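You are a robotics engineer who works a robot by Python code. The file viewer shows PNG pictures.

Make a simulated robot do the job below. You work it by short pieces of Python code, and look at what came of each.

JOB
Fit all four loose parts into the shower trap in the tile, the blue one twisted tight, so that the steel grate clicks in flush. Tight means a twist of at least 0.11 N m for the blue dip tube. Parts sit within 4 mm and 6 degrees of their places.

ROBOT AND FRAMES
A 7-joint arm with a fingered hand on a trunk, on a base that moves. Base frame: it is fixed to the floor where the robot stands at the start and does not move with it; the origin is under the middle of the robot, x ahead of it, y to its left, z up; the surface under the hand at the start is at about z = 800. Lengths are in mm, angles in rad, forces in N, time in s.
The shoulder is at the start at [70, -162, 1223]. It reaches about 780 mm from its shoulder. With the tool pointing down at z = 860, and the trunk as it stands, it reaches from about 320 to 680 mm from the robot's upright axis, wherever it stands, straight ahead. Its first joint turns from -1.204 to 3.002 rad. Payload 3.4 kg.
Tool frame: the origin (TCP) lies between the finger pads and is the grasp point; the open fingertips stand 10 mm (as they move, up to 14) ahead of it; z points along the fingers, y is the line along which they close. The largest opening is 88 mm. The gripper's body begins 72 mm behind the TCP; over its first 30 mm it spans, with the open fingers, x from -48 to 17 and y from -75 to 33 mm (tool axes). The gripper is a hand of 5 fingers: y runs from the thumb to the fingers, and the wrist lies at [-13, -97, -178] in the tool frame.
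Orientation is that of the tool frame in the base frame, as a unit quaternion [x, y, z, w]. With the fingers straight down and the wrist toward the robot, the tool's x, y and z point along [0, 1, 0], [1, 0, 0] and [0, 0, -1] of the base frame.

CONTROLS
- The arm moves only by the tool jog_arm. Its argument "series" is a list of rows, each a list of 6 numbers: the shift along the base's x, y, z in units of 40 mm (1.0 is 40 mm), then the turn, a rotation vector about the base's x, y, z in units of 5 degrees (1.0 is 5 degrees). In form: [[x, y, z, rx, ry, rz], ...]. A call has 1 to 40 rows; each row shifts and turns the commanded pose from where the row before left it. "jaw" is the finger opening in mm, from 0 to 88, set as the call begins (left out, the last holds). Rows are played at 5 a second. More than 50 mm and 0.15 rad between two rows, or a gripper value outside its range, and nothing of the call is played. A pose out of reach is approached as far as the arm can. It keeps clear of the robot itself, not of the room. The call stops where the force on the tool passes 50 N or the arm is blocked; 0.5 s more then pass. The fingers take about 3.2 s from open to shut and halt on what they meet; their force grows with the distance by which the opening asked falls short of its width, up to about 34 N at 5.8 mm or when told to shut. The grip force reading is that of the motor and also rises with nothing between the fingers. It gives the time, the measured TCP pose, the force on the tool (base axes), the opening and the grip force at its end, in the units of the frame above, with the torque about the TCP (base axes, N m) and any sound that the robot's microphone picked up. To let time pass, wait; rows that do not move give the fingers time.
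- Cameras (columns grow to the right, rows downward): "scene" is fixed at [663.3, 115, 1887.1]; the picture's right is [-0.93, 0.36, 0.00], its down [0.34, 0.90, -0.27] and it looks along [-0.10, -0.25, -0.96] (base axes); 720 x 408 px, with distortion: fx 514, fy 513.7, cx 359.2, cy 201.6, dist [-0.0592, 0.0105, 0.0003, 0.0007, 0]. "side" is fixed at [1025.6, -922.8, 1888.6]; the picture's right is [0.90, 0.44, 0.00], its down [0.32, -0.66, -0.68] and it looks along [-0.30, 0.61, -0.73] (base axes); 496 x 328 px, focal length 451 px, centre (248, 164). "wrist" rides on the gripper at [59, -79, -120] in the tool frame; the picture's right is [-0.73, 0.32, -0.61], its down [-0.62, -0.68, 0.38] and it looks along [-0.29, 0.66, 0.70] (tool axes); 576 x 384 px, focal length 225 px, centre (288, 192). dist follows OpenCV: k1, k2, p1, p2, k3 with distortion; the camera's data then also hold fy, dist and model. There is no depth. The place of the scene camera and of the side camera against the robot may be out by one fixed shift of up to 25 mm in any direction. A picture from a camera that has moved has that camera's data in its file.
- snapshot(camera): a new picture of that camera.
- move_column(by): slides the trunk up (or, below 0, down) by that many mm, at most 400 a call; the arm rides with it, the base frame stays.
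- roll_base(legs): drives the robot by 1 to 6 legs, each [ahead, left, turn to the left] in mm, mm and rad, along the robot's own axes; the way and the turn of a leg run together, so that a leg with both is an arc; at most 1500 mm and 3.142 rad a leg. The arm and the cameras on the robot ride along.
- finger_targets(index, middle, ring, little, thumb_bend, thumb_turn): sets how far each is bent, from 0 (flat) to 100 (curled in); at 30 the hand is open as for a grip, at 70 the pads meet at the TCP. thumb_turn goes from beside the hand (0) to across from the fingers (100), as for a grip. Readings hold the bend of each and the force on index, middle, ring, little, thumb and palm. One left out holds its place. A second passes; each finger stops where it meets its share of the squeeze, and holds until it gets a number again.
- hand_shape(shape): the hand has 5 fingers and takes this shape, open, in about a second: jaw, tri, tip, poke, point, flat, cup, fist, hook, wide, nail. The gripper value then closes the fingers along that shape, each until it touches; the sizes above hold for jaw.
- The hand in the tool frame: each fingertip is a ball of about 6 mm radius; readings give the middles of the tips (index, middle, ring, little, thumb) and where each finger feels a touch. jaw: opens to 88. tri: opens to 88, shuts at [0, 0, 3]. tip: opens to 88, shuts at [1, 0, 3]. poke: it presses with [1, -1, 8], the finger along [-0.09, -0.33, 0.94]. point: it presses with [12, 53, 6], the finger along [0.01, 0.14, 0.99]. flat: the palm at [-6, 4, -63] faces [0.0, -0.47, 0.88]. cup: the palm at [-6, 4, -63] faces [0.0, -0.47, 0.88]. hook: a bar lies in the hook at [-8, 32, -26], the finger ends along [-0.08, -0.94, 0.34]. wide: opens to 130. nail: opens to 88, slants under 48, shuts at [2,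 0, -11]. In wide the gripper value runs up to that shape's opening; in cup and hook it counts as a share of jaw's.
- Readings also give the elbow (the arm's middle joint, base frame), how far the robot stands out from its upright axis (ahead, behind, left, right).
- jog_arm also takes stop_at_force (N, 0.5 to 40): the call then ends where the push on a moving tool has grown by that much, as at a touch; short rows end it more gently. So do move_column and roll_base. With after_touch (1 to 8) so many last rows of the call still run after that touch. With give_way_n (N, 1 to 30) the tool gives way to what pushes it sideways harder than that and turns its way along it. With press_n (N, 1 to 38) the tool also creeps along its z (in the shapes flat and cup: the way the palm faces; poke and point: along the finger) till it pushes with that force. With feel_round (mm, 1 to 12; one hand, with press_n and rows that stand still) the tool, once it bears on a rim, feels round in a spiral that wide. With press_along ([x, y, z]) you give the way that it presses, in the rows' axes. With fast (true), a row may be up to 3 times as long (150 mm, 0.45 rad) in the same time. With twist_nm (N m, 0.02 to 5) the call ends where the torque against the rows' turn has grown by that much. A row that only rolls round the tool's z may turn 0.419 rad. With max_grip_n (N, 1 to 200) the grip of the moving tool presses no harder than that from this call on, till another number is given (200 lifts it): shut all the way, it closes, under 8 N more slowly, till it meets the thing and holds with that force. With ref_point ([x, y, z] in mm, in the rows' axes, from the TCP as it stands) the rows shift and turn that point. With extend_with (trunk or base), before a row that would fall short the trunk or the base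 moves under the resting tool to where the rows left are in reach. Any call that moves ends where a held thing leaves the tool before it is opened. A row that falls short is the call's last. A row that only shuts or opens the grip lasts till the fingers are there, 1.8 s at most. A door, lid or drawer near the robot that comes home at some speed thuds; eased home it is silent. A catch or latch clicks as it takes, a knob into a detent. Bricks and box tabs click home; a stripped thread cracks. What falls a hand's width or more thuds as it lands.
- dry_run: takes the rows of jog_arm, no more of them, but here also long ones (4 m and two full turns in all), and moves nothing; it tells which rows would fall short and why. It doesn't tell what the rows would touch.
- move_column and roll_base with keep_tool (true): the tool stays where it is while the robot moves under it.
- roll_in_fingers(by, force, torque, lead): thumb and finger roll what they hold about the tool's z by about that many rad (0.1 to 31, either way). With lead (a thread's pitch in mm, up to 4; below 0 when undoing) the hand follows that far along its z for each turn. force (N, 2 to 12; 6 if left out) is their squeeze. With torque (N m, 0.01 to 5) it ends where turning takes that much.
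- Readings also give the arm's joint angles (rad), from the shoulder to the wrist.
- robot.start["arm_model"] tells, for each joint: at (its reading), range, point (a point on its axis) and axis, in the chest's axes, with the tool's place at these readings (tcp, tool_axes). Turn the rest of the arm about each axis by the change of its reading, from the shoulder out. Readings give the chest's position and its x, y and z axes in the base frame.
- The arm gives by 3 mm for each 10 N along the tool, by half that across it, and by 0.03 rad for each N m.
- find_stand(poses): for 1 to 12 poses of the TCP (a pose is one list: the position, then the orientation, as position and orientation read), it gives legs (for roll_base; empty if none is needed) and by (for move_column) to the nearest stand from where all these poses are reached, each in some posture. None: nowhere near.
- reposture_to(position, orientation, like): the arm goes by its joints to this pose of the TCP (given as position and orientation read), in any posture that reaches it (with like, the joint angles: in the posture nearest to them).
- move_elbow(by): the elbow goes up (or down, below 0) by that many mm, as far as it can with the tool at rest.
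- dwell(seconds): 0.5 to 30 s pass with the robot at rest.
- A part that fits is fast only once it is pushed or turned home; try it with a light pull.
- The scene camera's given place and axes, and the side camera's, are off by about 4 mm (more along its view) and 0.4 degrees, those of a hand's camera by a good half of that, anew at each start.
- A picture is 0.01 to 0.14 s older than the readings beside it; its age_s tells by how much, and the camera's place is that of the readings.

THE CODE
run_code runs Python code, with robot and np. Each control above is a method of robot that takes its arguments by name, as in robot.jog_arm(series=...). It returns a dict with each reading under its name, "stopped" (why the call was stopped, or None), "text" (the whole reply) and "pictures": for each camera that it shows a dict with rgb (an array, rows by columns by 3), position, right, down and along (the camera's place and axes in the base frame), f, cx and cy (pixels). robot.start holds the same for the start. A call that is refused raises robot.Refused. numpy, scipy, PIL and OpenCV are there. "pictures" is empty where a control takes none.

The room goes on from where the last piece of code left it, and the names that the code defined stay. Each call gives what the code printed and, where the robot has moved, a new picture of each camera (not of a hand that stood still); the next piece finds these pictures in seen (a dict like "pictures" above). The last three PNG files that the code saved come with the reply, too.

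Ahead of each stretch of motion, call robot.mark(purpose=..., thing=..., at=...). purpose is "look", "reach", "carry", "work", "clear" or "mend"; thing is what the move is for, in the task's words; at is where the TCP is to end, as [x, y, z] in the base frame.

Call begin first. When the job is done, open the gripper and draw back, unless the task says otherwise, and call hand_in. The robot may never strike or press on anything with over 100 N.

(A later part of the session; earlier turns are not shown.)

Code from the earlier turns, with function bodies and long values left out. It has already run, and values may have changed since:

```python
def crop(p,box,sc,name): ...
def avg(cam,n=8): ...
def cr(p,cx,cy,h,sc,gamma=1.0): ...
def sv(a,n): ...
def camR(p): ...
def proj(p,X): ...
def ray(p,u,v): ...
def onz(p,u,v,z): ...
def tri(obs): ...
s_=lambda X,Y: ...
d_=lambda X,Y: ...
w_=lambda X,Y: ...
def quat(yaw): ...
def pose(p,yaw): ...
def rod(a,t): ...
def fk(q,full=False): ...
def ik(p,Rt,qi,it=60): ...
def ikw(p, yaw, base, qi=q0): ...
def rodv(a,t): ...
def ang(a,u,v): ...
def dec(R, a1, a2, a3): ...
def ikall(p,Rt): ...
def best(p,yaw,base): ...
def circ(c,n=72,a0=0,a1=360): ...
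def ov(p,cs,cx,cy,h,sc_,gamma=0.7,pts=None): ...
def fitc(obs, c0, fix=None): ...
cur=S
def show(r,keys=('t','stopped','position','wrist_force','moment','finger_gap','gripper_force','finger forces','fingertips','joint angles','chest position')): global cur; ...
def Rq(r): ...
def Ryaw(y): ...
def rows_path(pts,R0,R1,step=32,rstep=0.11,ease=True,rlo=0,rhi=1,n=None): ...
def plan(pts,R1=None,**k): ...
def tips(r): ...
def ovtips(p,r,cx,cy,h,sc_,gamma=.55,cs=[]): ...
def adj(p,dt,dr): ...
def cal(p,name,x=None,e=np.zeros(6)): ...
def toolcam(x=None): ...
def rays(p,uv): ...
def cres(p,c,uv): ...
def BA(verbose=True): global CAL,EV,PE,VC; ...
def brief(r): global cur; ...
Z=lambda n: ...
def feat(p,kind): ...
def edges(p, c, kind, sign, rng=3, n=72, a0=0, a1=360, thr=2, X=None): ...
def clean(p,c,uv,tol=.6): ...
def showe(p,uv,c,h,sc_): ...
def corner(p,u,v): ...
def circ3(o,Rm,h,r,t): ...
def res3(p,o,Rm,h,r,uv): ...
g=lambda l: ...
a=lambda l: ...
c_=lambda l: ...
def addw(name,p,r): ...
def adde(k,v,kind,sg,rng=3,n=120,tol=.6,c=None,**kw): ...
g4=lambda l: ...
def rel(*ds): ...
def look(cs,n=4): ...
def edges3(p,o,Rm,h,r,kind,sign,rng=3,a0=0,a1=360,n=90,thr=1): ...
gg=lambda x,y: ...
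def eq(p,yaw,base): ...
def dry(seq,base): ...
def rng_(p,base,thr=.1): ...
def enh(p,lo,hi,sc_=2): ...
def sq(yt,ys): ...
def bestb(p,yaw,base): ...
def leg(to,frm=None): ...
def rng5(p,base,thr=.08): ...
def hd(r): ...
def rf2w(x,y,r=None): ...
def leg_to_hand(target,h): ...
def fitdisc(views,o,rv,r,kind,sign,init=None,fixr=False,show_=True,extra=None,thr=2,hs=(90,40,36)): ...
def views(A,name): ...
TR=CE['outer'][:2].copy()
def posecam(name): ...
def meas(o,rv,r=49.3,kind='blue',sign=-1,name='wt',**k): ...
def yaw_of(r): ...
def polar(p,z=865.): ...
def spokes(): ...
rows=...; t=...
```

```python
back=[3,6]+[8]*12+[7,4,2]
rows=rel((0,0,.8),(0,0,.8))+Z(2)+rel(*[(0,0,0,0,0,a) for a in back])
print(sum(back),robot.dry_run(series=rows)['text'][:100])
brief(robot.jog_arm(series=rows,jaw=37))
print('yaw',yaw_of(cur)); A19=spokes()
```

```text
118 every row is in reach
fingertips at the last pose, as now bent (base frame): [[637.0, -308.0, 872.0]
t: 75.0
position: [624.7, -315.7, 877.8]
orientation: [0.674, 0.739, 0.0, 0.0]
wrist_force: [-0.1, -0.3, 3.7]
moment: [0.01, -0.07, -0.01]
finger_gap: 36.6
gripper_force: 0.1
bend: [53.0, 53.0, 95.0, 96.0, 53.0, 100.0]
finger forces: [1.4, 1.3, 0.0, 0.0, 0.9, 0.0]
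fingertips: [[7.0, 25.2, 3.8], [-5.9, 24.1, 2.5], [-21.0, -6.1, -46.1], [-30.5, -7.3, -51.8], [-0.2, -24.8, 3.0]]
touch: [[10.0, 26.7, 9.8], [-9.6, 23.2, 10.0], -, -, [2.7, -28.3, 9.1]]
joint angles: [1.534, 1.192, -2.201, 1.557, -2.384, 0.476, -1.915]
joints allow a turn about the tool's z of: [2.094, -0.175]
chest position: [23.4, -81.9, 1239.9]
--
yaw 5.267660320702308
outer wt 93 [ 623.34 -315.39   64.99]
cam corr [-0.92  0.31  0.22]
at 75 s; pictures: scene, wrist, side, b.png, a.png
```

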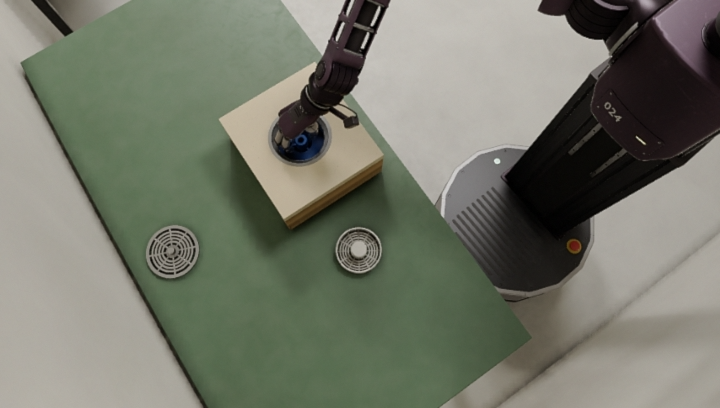

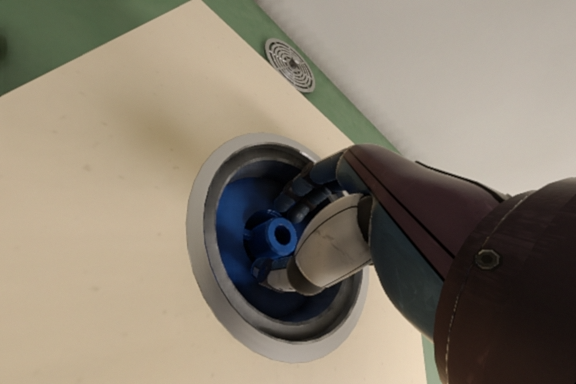

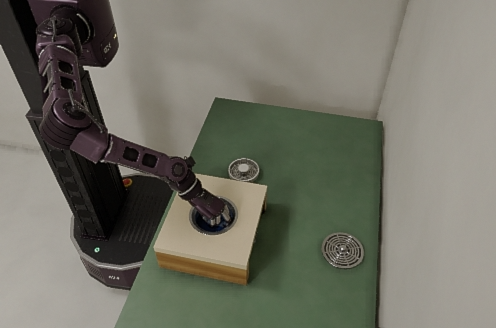

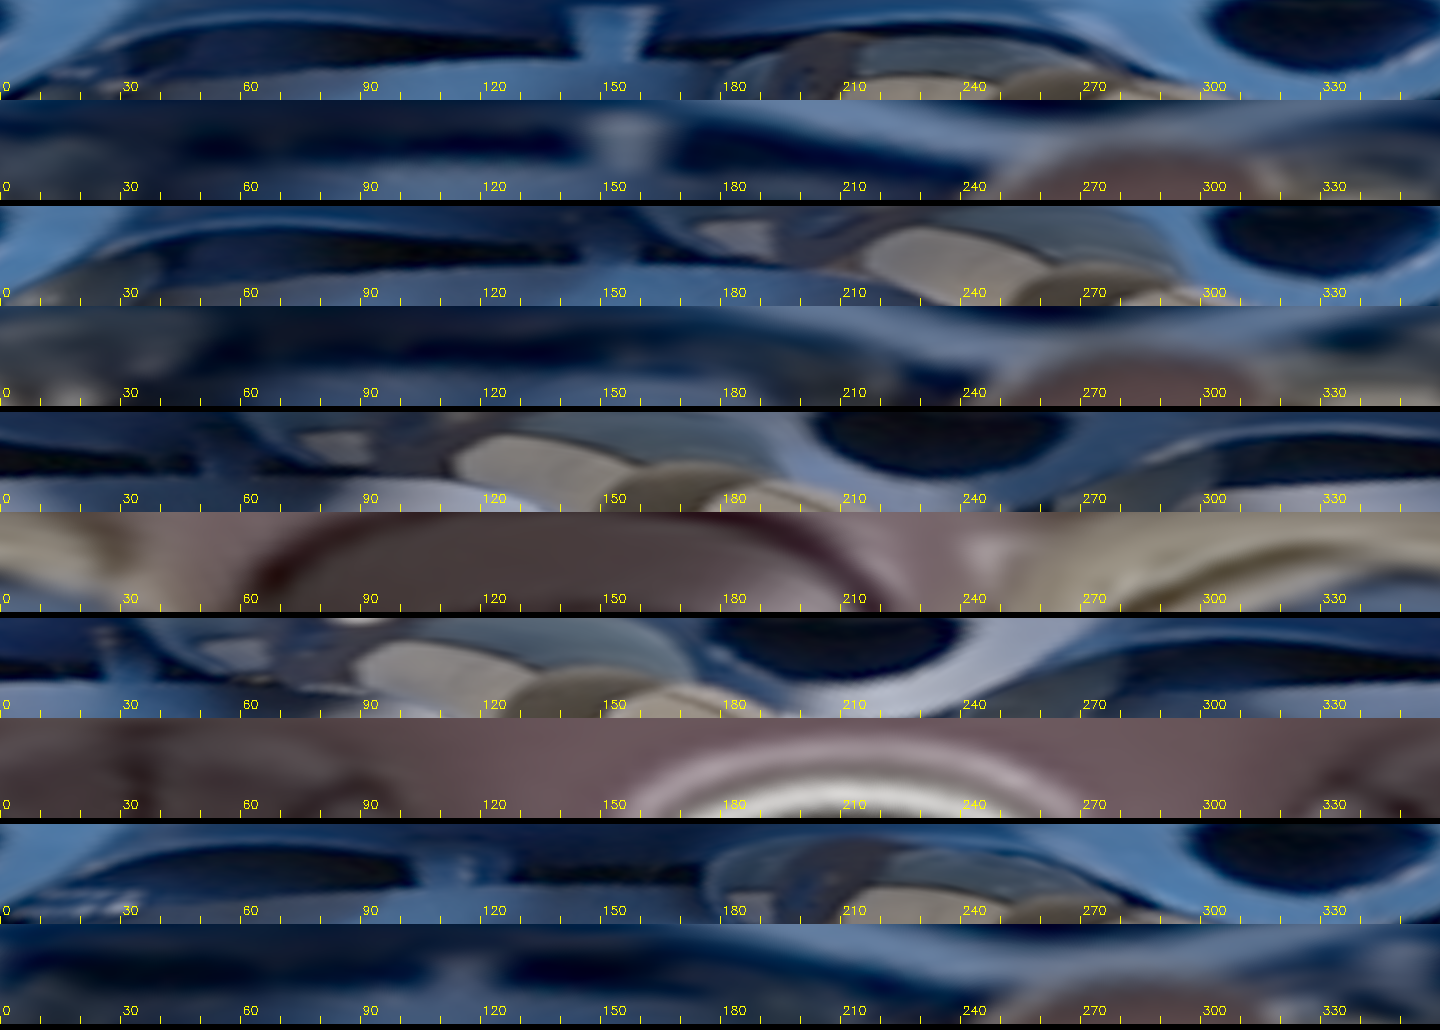

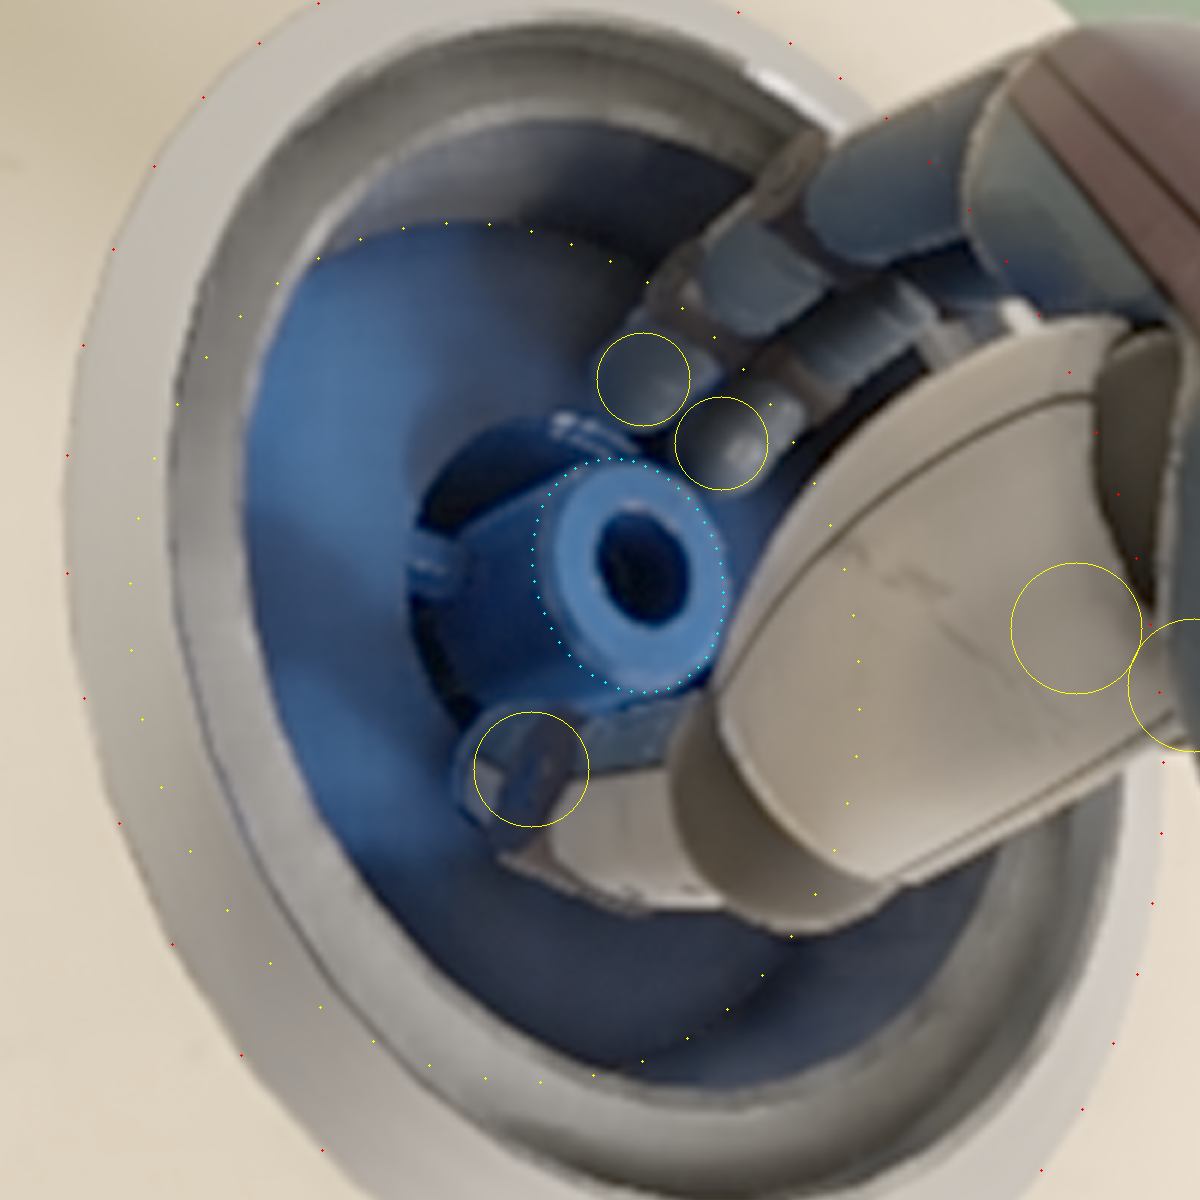

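```python
brief(robot.jog_arm(series=rel((-1.3,.2,1.2))+Z(6),jaw=0,max_grip_n=18))
rows=rel((0,0,0,0,0,-5))*15+rel((0,0,0,0,0,-3.5))*12
brief(robot.jog_arm(series=rows,press_n=4,twist_nm=0.16))
print('yaw',yaw_of(cur)); A20=spokes()
```

```text
t: 76.9
position: [621.0, -315.1, 877.1]
orientation: [0.675, 0.737, -0.002, -0.001]
wrist_force: [-1.3, 1.4, -0.2]
mean force: [0.1, 0.47, 0.69]
moment: [-0.04, 0.01, 0.03]
finger_gap: 17.9
gripper_force: 12.9
bend: [62.0, 62.0, 99.0, 100.0, 60.0, 100.0]
finger forces: [6.3, 5.9, 0.0, 0.0, 12.4, 0.1]
fingertips: [[8.0, 14.3, 3.5], [-7.3, 14.9, 3.7], [-19.9, -5.2, -52.2], [-29.7, -7.3, -57.0], [0.1, -16.5, 2.4]]
touch: [[6.7, 10.6, 3.2], [-6.2, 10.3, 3.5], -, -, [-1.8, -12.6, 1.4]]
joint angles: [1.532, 1.194, -2.199, 1.562, -2.389, 0.485, -1.908]
joints allow a turn about the tool's z of: [2.094, -0.175]
chest position: [23.8, -82.0, 1239.9]
--
t: 82.7
position: [622.8, -316.9, 875.3]
orientation: [0.982, -0.191, 0.003, -0.001]
wrist_force: [2.1, -0.1, 3.4]
moment: [0.04, -0.02, 0.01]
finger_gap: 17.7
gripper_force: 18.5
bend: [63.0, 63.0, 100.0, 100.0, 60.0, 100.0]
finger forces: [8.8, 9.8, 0.0, 0.1, 17.7, 0.0]
fingertips: [[7.0, 13.5, 2.5], [-7.3, 14.9, 3.7], [-20.9, -4.0, -54.9], [-30.3, -5.5, -59.1], [-0.5, -16.1, 1.4]]
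touch: [[7.1, 10.7, 3.3], [-5.7, 11.2, 3.4], -, -, [-2.6, -12.5, 1.8]]
joint angles: [1.492, 0.604, -2.337, 0.88, -1.471, 1.433, -0.59]
joints allow a turn about the tool's z of: [0.0, -2.094]
chest position: [25.1, -82.8, 1239.5]
--
yaw -112.01283822623691
outer wt 77 [ 624.72 -316.14   64.47]
cam corr [-1.22  1.53  0.83]
at 83 s; pictures: scene, wrist, side, b.png, a.png
```

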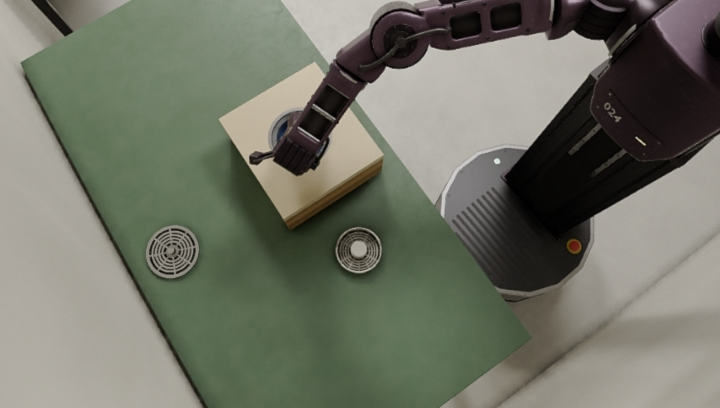

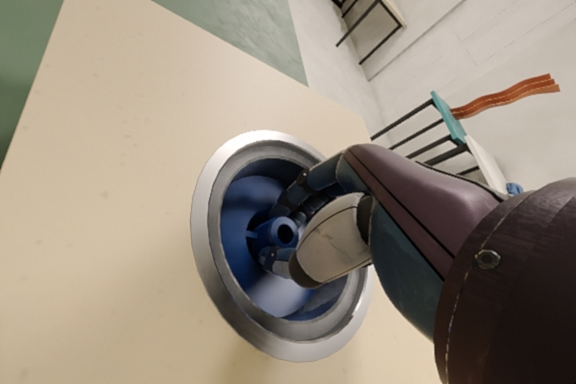

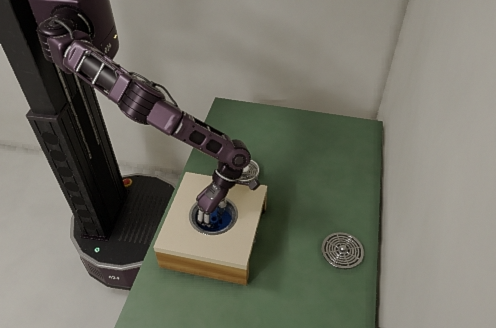

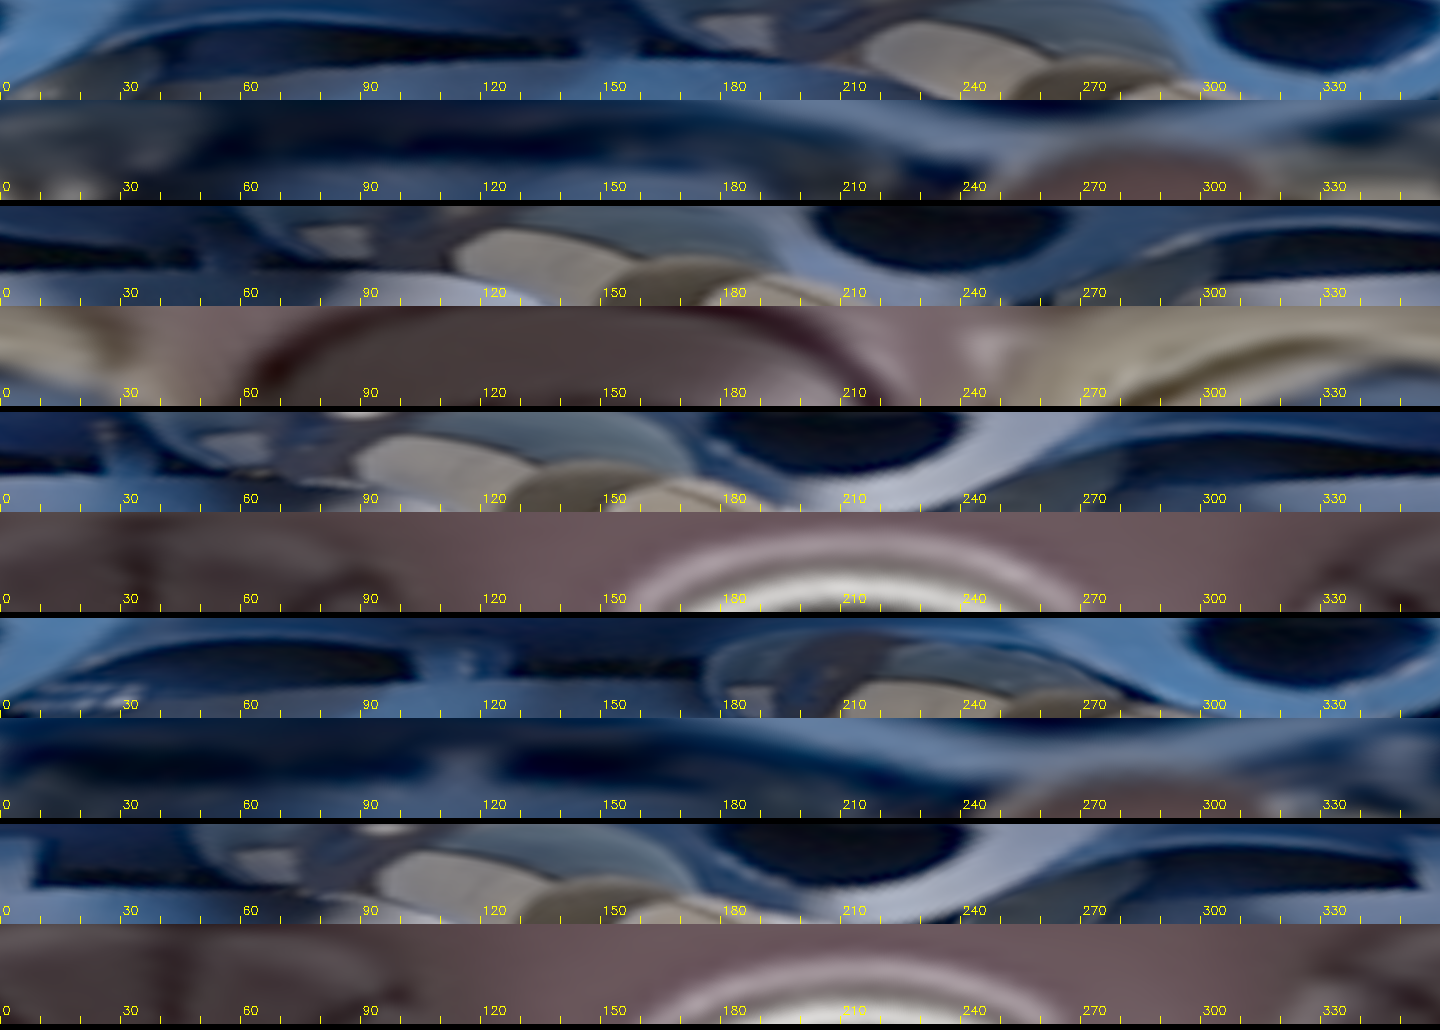

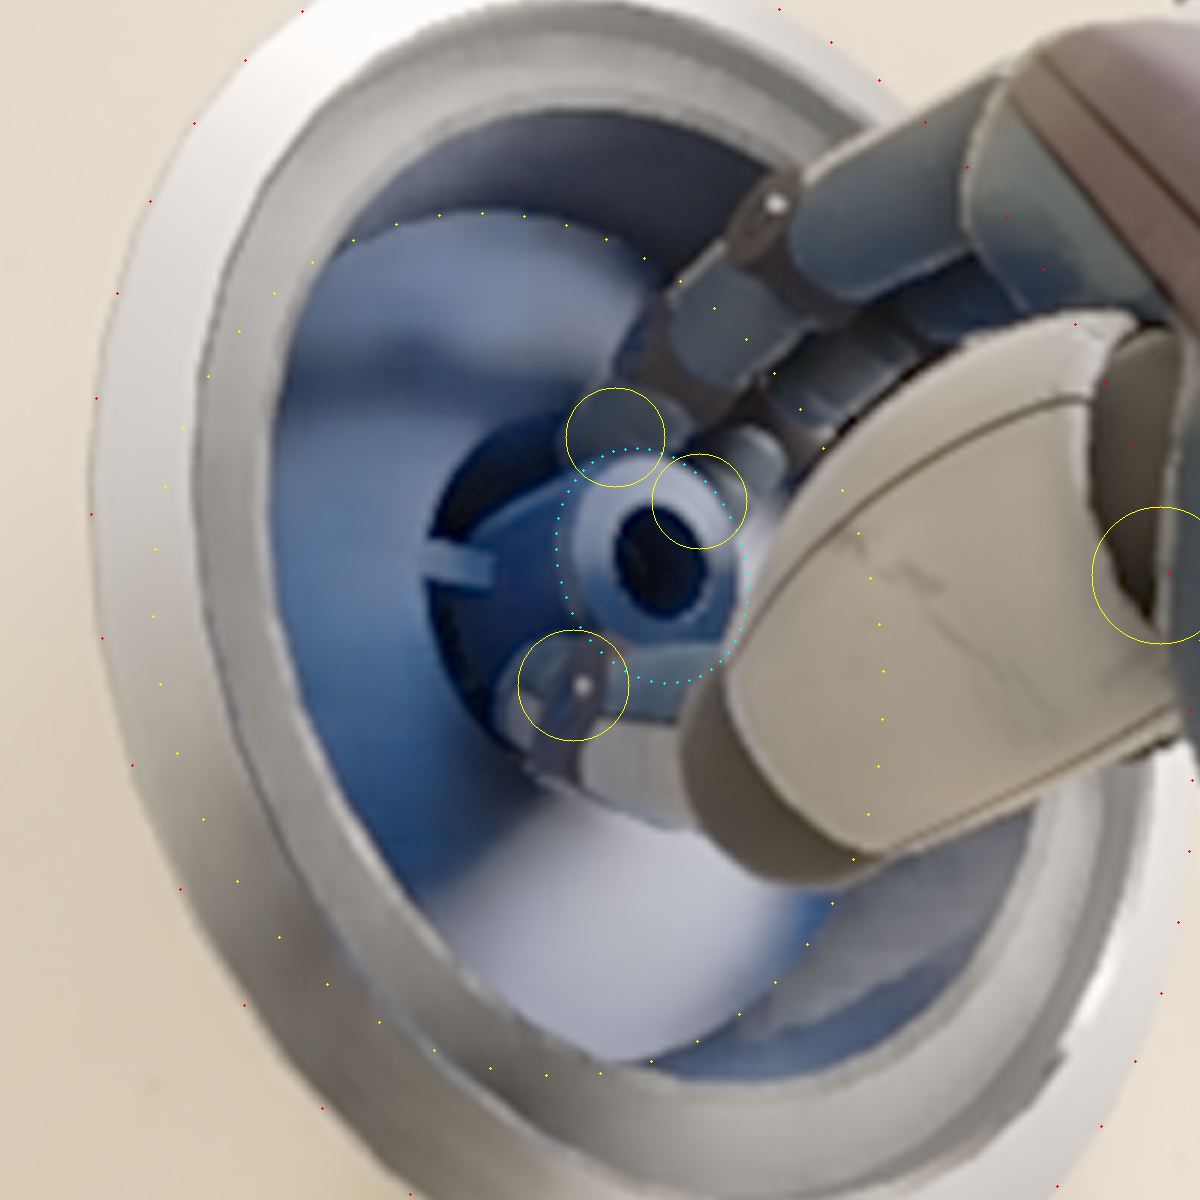

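```python
brief(robot.jog_arm(series=rel((0,0,2),(0,0,2))+Z(3)))
A21=spokes()
```

```text
t: 83.8
position: [622.9, -315.9, 875.2]
orientation: [0.982, -0.19, 0.002, -0.002]
wrist_force: [1.4, -3.3, -2.5]
mean force: [0.68, -1.99, -3.33]
moment: [0.03, 0.01, 0.06]
finger_gap: 17.4
gripper_force: 18.0
bend: [63.0, 62.0, 100.0, 100.0, 61.0, 100.0]
finger forces: [9.1, 9.5, 0.1, 0.0, 15.5, 0.1]
fingertips: [[7.0, 13.7, 3.0], [-7.3, 14.9, 3.7], [-20.9, -4.0, -54.9], [-30.3, -5.5, -59.1], [-0.5, -16.1, 1.4]]
touch: [[6.1, 11.5, 3.1], [-6.2, 11.9, 2.9], -, -, [-2.0, -13.2, 1.9]]
joint angles: [1.518, 0.583, -2.414, 0.887, -1.408, 1.403, -0.592]
joints allow a turn about the tool's z of: [0.0, -2.094]
chest position: [25.8, -83.9, 1240.3]
--
outer wt 68 [ 625.49 -313.82   64.19]
cam corr [-1.54 -0.48  1.21]
at 84 s; pictures: scene, wrist, side, b.png, a.png
```

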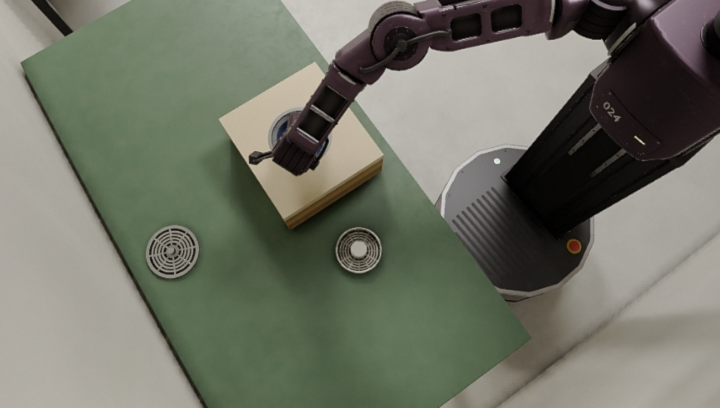

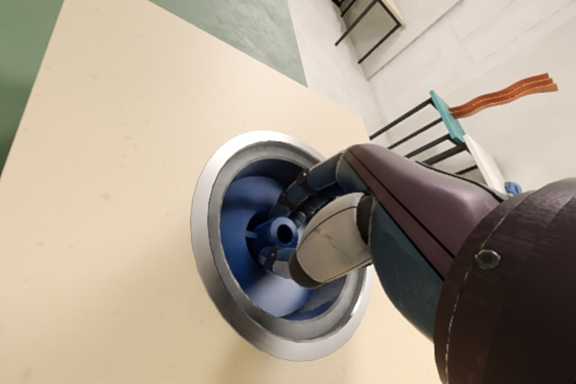

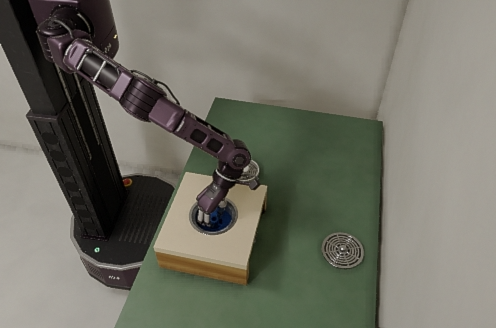

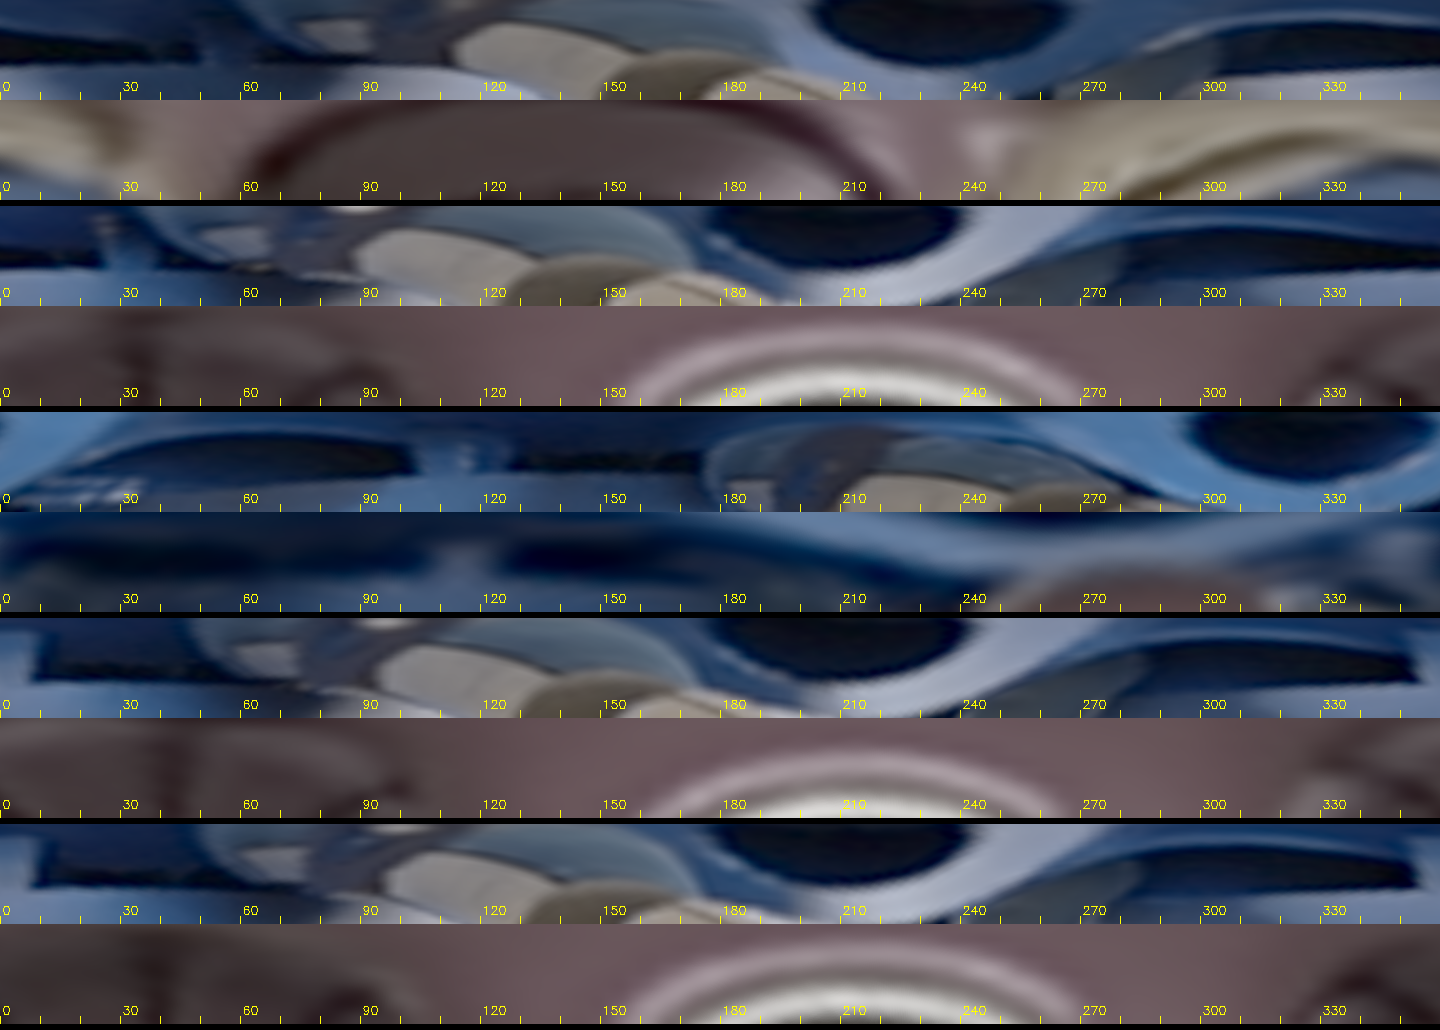

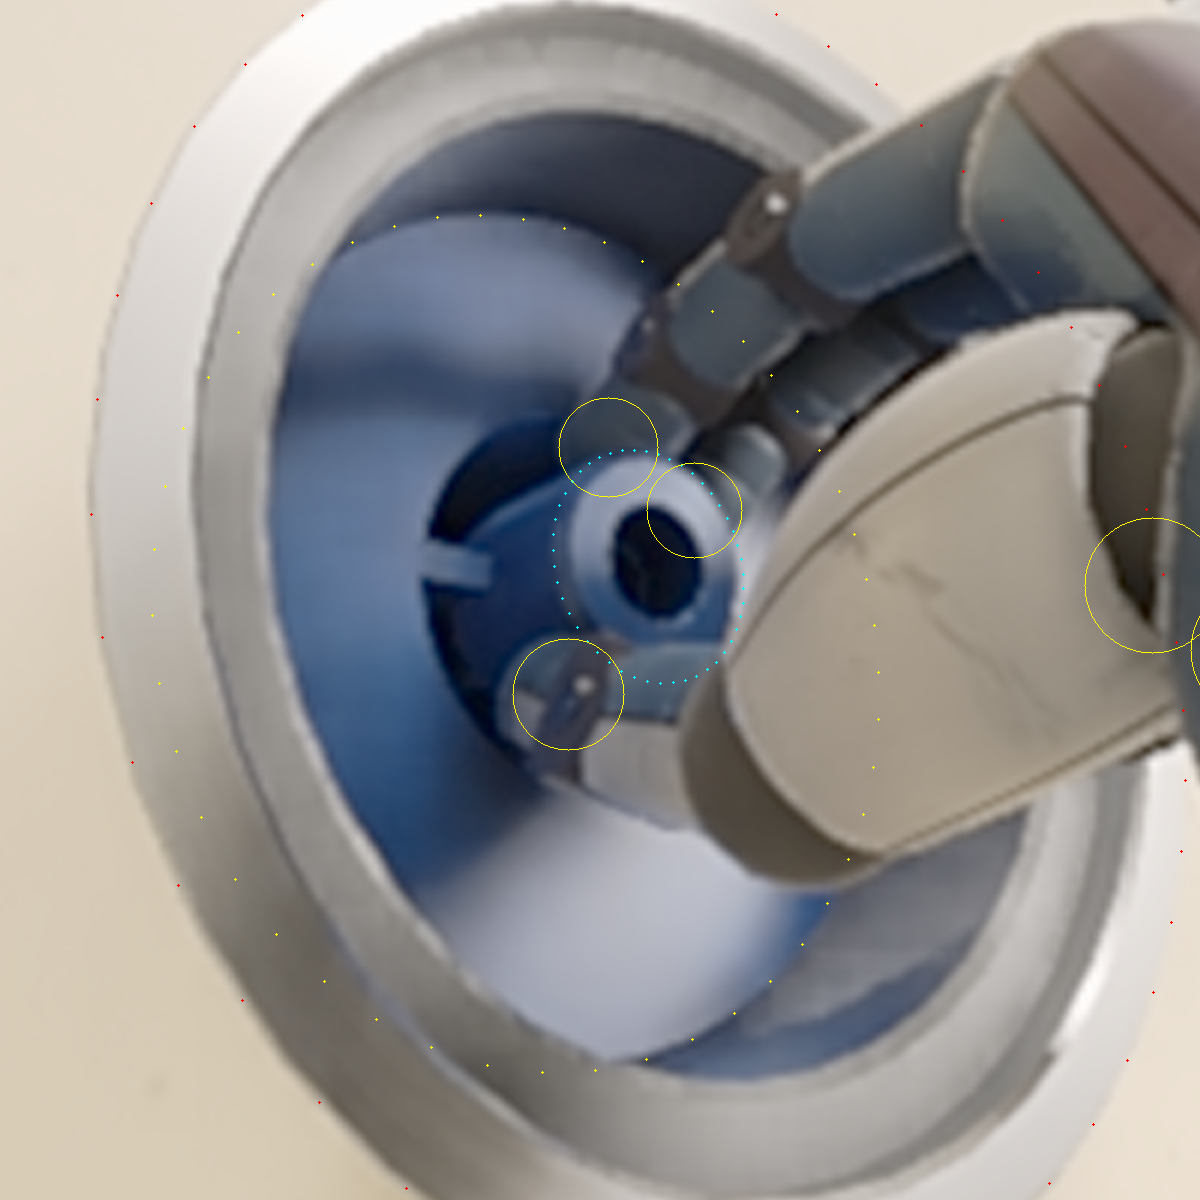

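```python
rows=Z(2)+rel((0,0,2.5),(0,0,2.5))+rel(*[(0,0,0,0,0,a) for a in back])
brief(robot.jog_arm(series=rows,jaw=38))
print('yaw',yaw_of(cur)); A22=spokes()
```

```text
t: 90.2
position: [622.5, -315.3, 882.3]
orientation: [0.667, 0.745, -0.001, -0.001]
wrist_force: [0.2, 0.0, 0.2]
moment: [0.03, 0.02, 0.03]
finger_gap: 38.6
gripper_force: 0.1
bend: [53.0, 52.0, 95.0, 96.0, 51.0, 100.0]
finger forces: [0.0, 0.1, 0.1, 0.0, 0.0, 0.1]
fingertips: [[6.4, 25.2, 3.8], [-7.1, 25.2, 3.3], [-20.6, -6.0, -47.3], [-29.7, -6.7, -52.7], [-0.2, -26.3, 2.6]]
joint angles: [1.522, 1.21, -2.164, 1.562, -2.339, 0.482, -1.988]
joints allow a turn about the tool's z of: [2.094, -0.175]
chest position: [24.9, -81.7, 1241.8]
--
yaw 6.32371410984973
outer wt 90 [ 624.15 -313.74   65.64]
cam corr [-0.9  -1.8  -0.78]
at 90 s; pictures: scene, wrist, side, b.png, a.png
```

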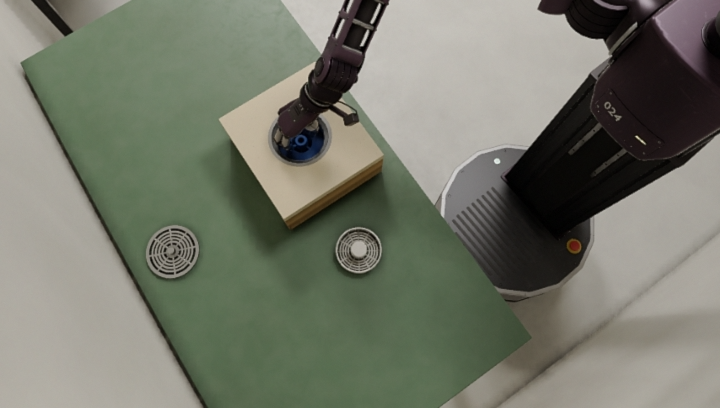

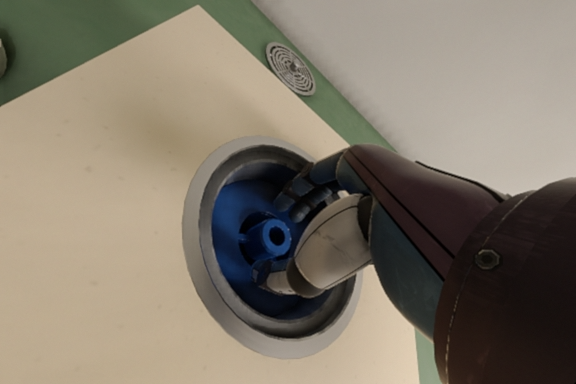

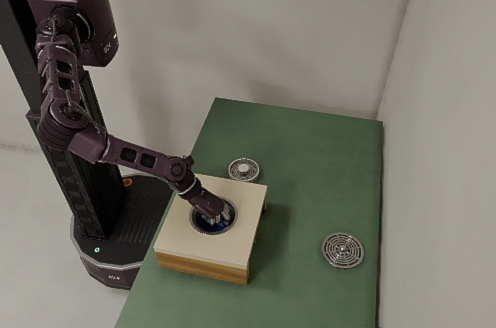

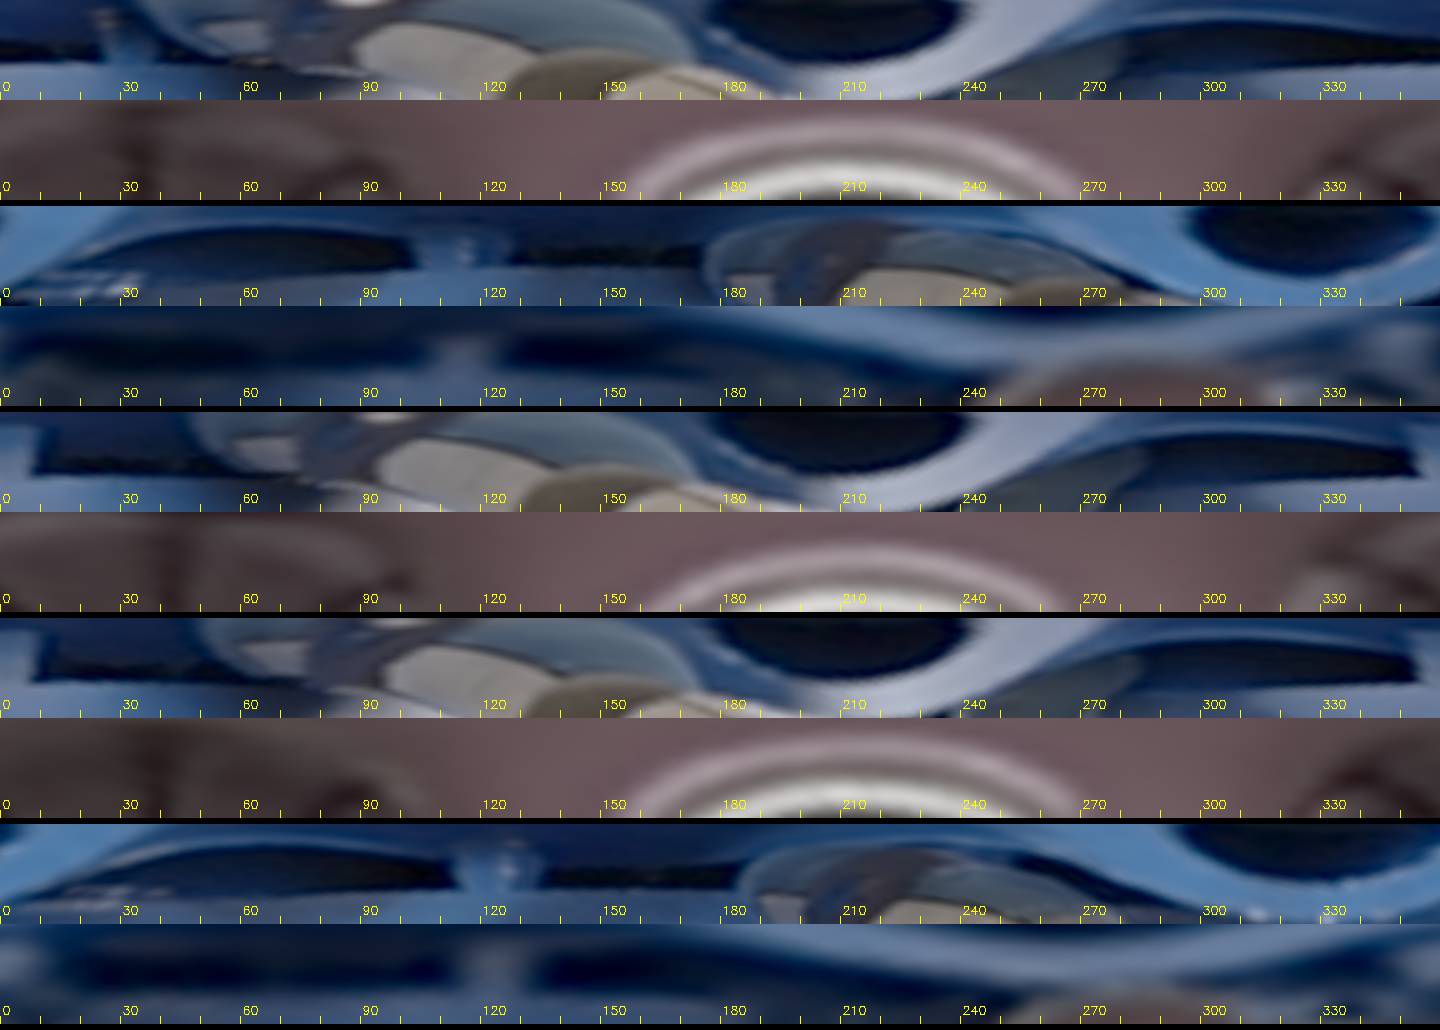

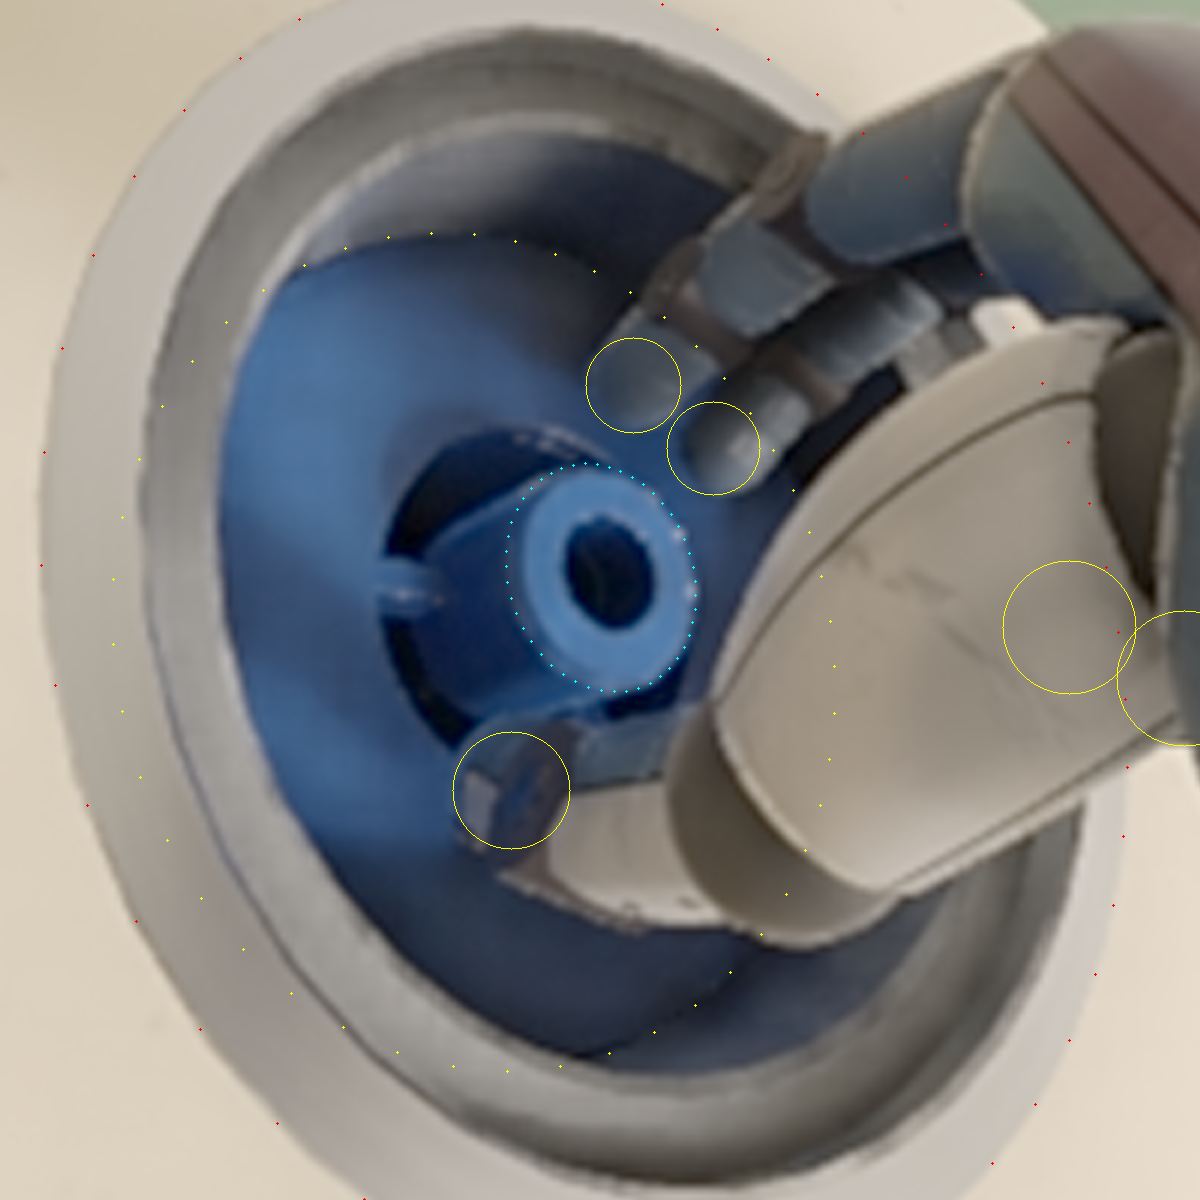

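```python
brief(robot.jog_arm(series=rel((.3,.5,-3),(0,0,-2))+Z(6),jaw=0,max_grip_n=18))
rows=rel((0,0,0,0,0,-4))*29
brief(robot.jog_arm(series=rows,press_n=3,twist_nm=0.16))
print('yaw',yaw_of(cur)); A23=spokes()
```

```text
t: 92.3
position: [623.5, -315.1, 877.2]
orientation: [0.668, 0.744, 0.0, -0.003]
wrist_force: [1.9, -0.1, 0.9]
mean force: [1.68, -0.45, 0.43]
moment: [0.06, 0.01, -0.01]
finger_gap: 17.1
gripper_force: 12.6
bend: [62.0, 63.0, 100.0, 100.0, 60.0, 100.0]
finger forces: [8.2, 6.2, 0.1, 0.0, 12.0, 0.1]
fingertips: [[6.9, 13.9, 3.4], [-6.9, 13.9, 3.6], [-20.6, -6.3, -53.4], [-30.3, -7.7, -57.7], [-1.1, -16.9, 1.5]]
touch: [[7.7, 11.7, 4.2], [-6.6, 10.8, 3.0], -, -, [-0.2, -12.5, 1.5]]
joint angles: [1.501, 1.204, -2.157, 1.555, -2.36, 0.475, -1.965]
joints allow a turn about the tool's z of: [2.094, -0.175]
chest position: [25.4, -81.7, 1241.8]
--
t: 95.7
position: [623.9, -313.7, 876.8]
orientation: [0.851, 0.525, 0.005, -0.003]
wrist_force: [1.9, 1.6, 0.5]
moment: [-0.01, -0.04, 0.16]
finger_gap: 15.5
gripper_force: 18.3
bend: [64.0, 63.0, 100.0, 100.0, 60.0, 100.0]
finger forces: [9.3, 8.6, 0.0, 0.0, 14.6, 0.0]
fingertips: [[7.7, 12.2, 3.9], [-7.8, 14.6, 1.9], [-20.7, -3.2, -55.1], [-30.8, -5.2, -59.8], [0.8, -15.6, 2.4]]
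touch: [[5.5, 9.3, 3.3], [-7.9, 11.9, 2.8], -, -, [0.7, -12.7, 1.9]]
joint angles: [1.398, 1.117, -1.998, 1.602, -2.468, 0.956, -1.382]
joints allow a turn about the tool's z of: [1.571, -0.698]
chest position: [25.4, -81.2, 1241.7]
stopped in row 9: the torque grew by the amount asked; the commanded pose is now the measured one
--
yaw -26.657411067847352
outer wt 77 [ 623.   -313.69   64.13]
cam corr [-1.32 -0.12  1.34]
at 96 s; pictures: scene, wrist, side, b.png, a.png
```

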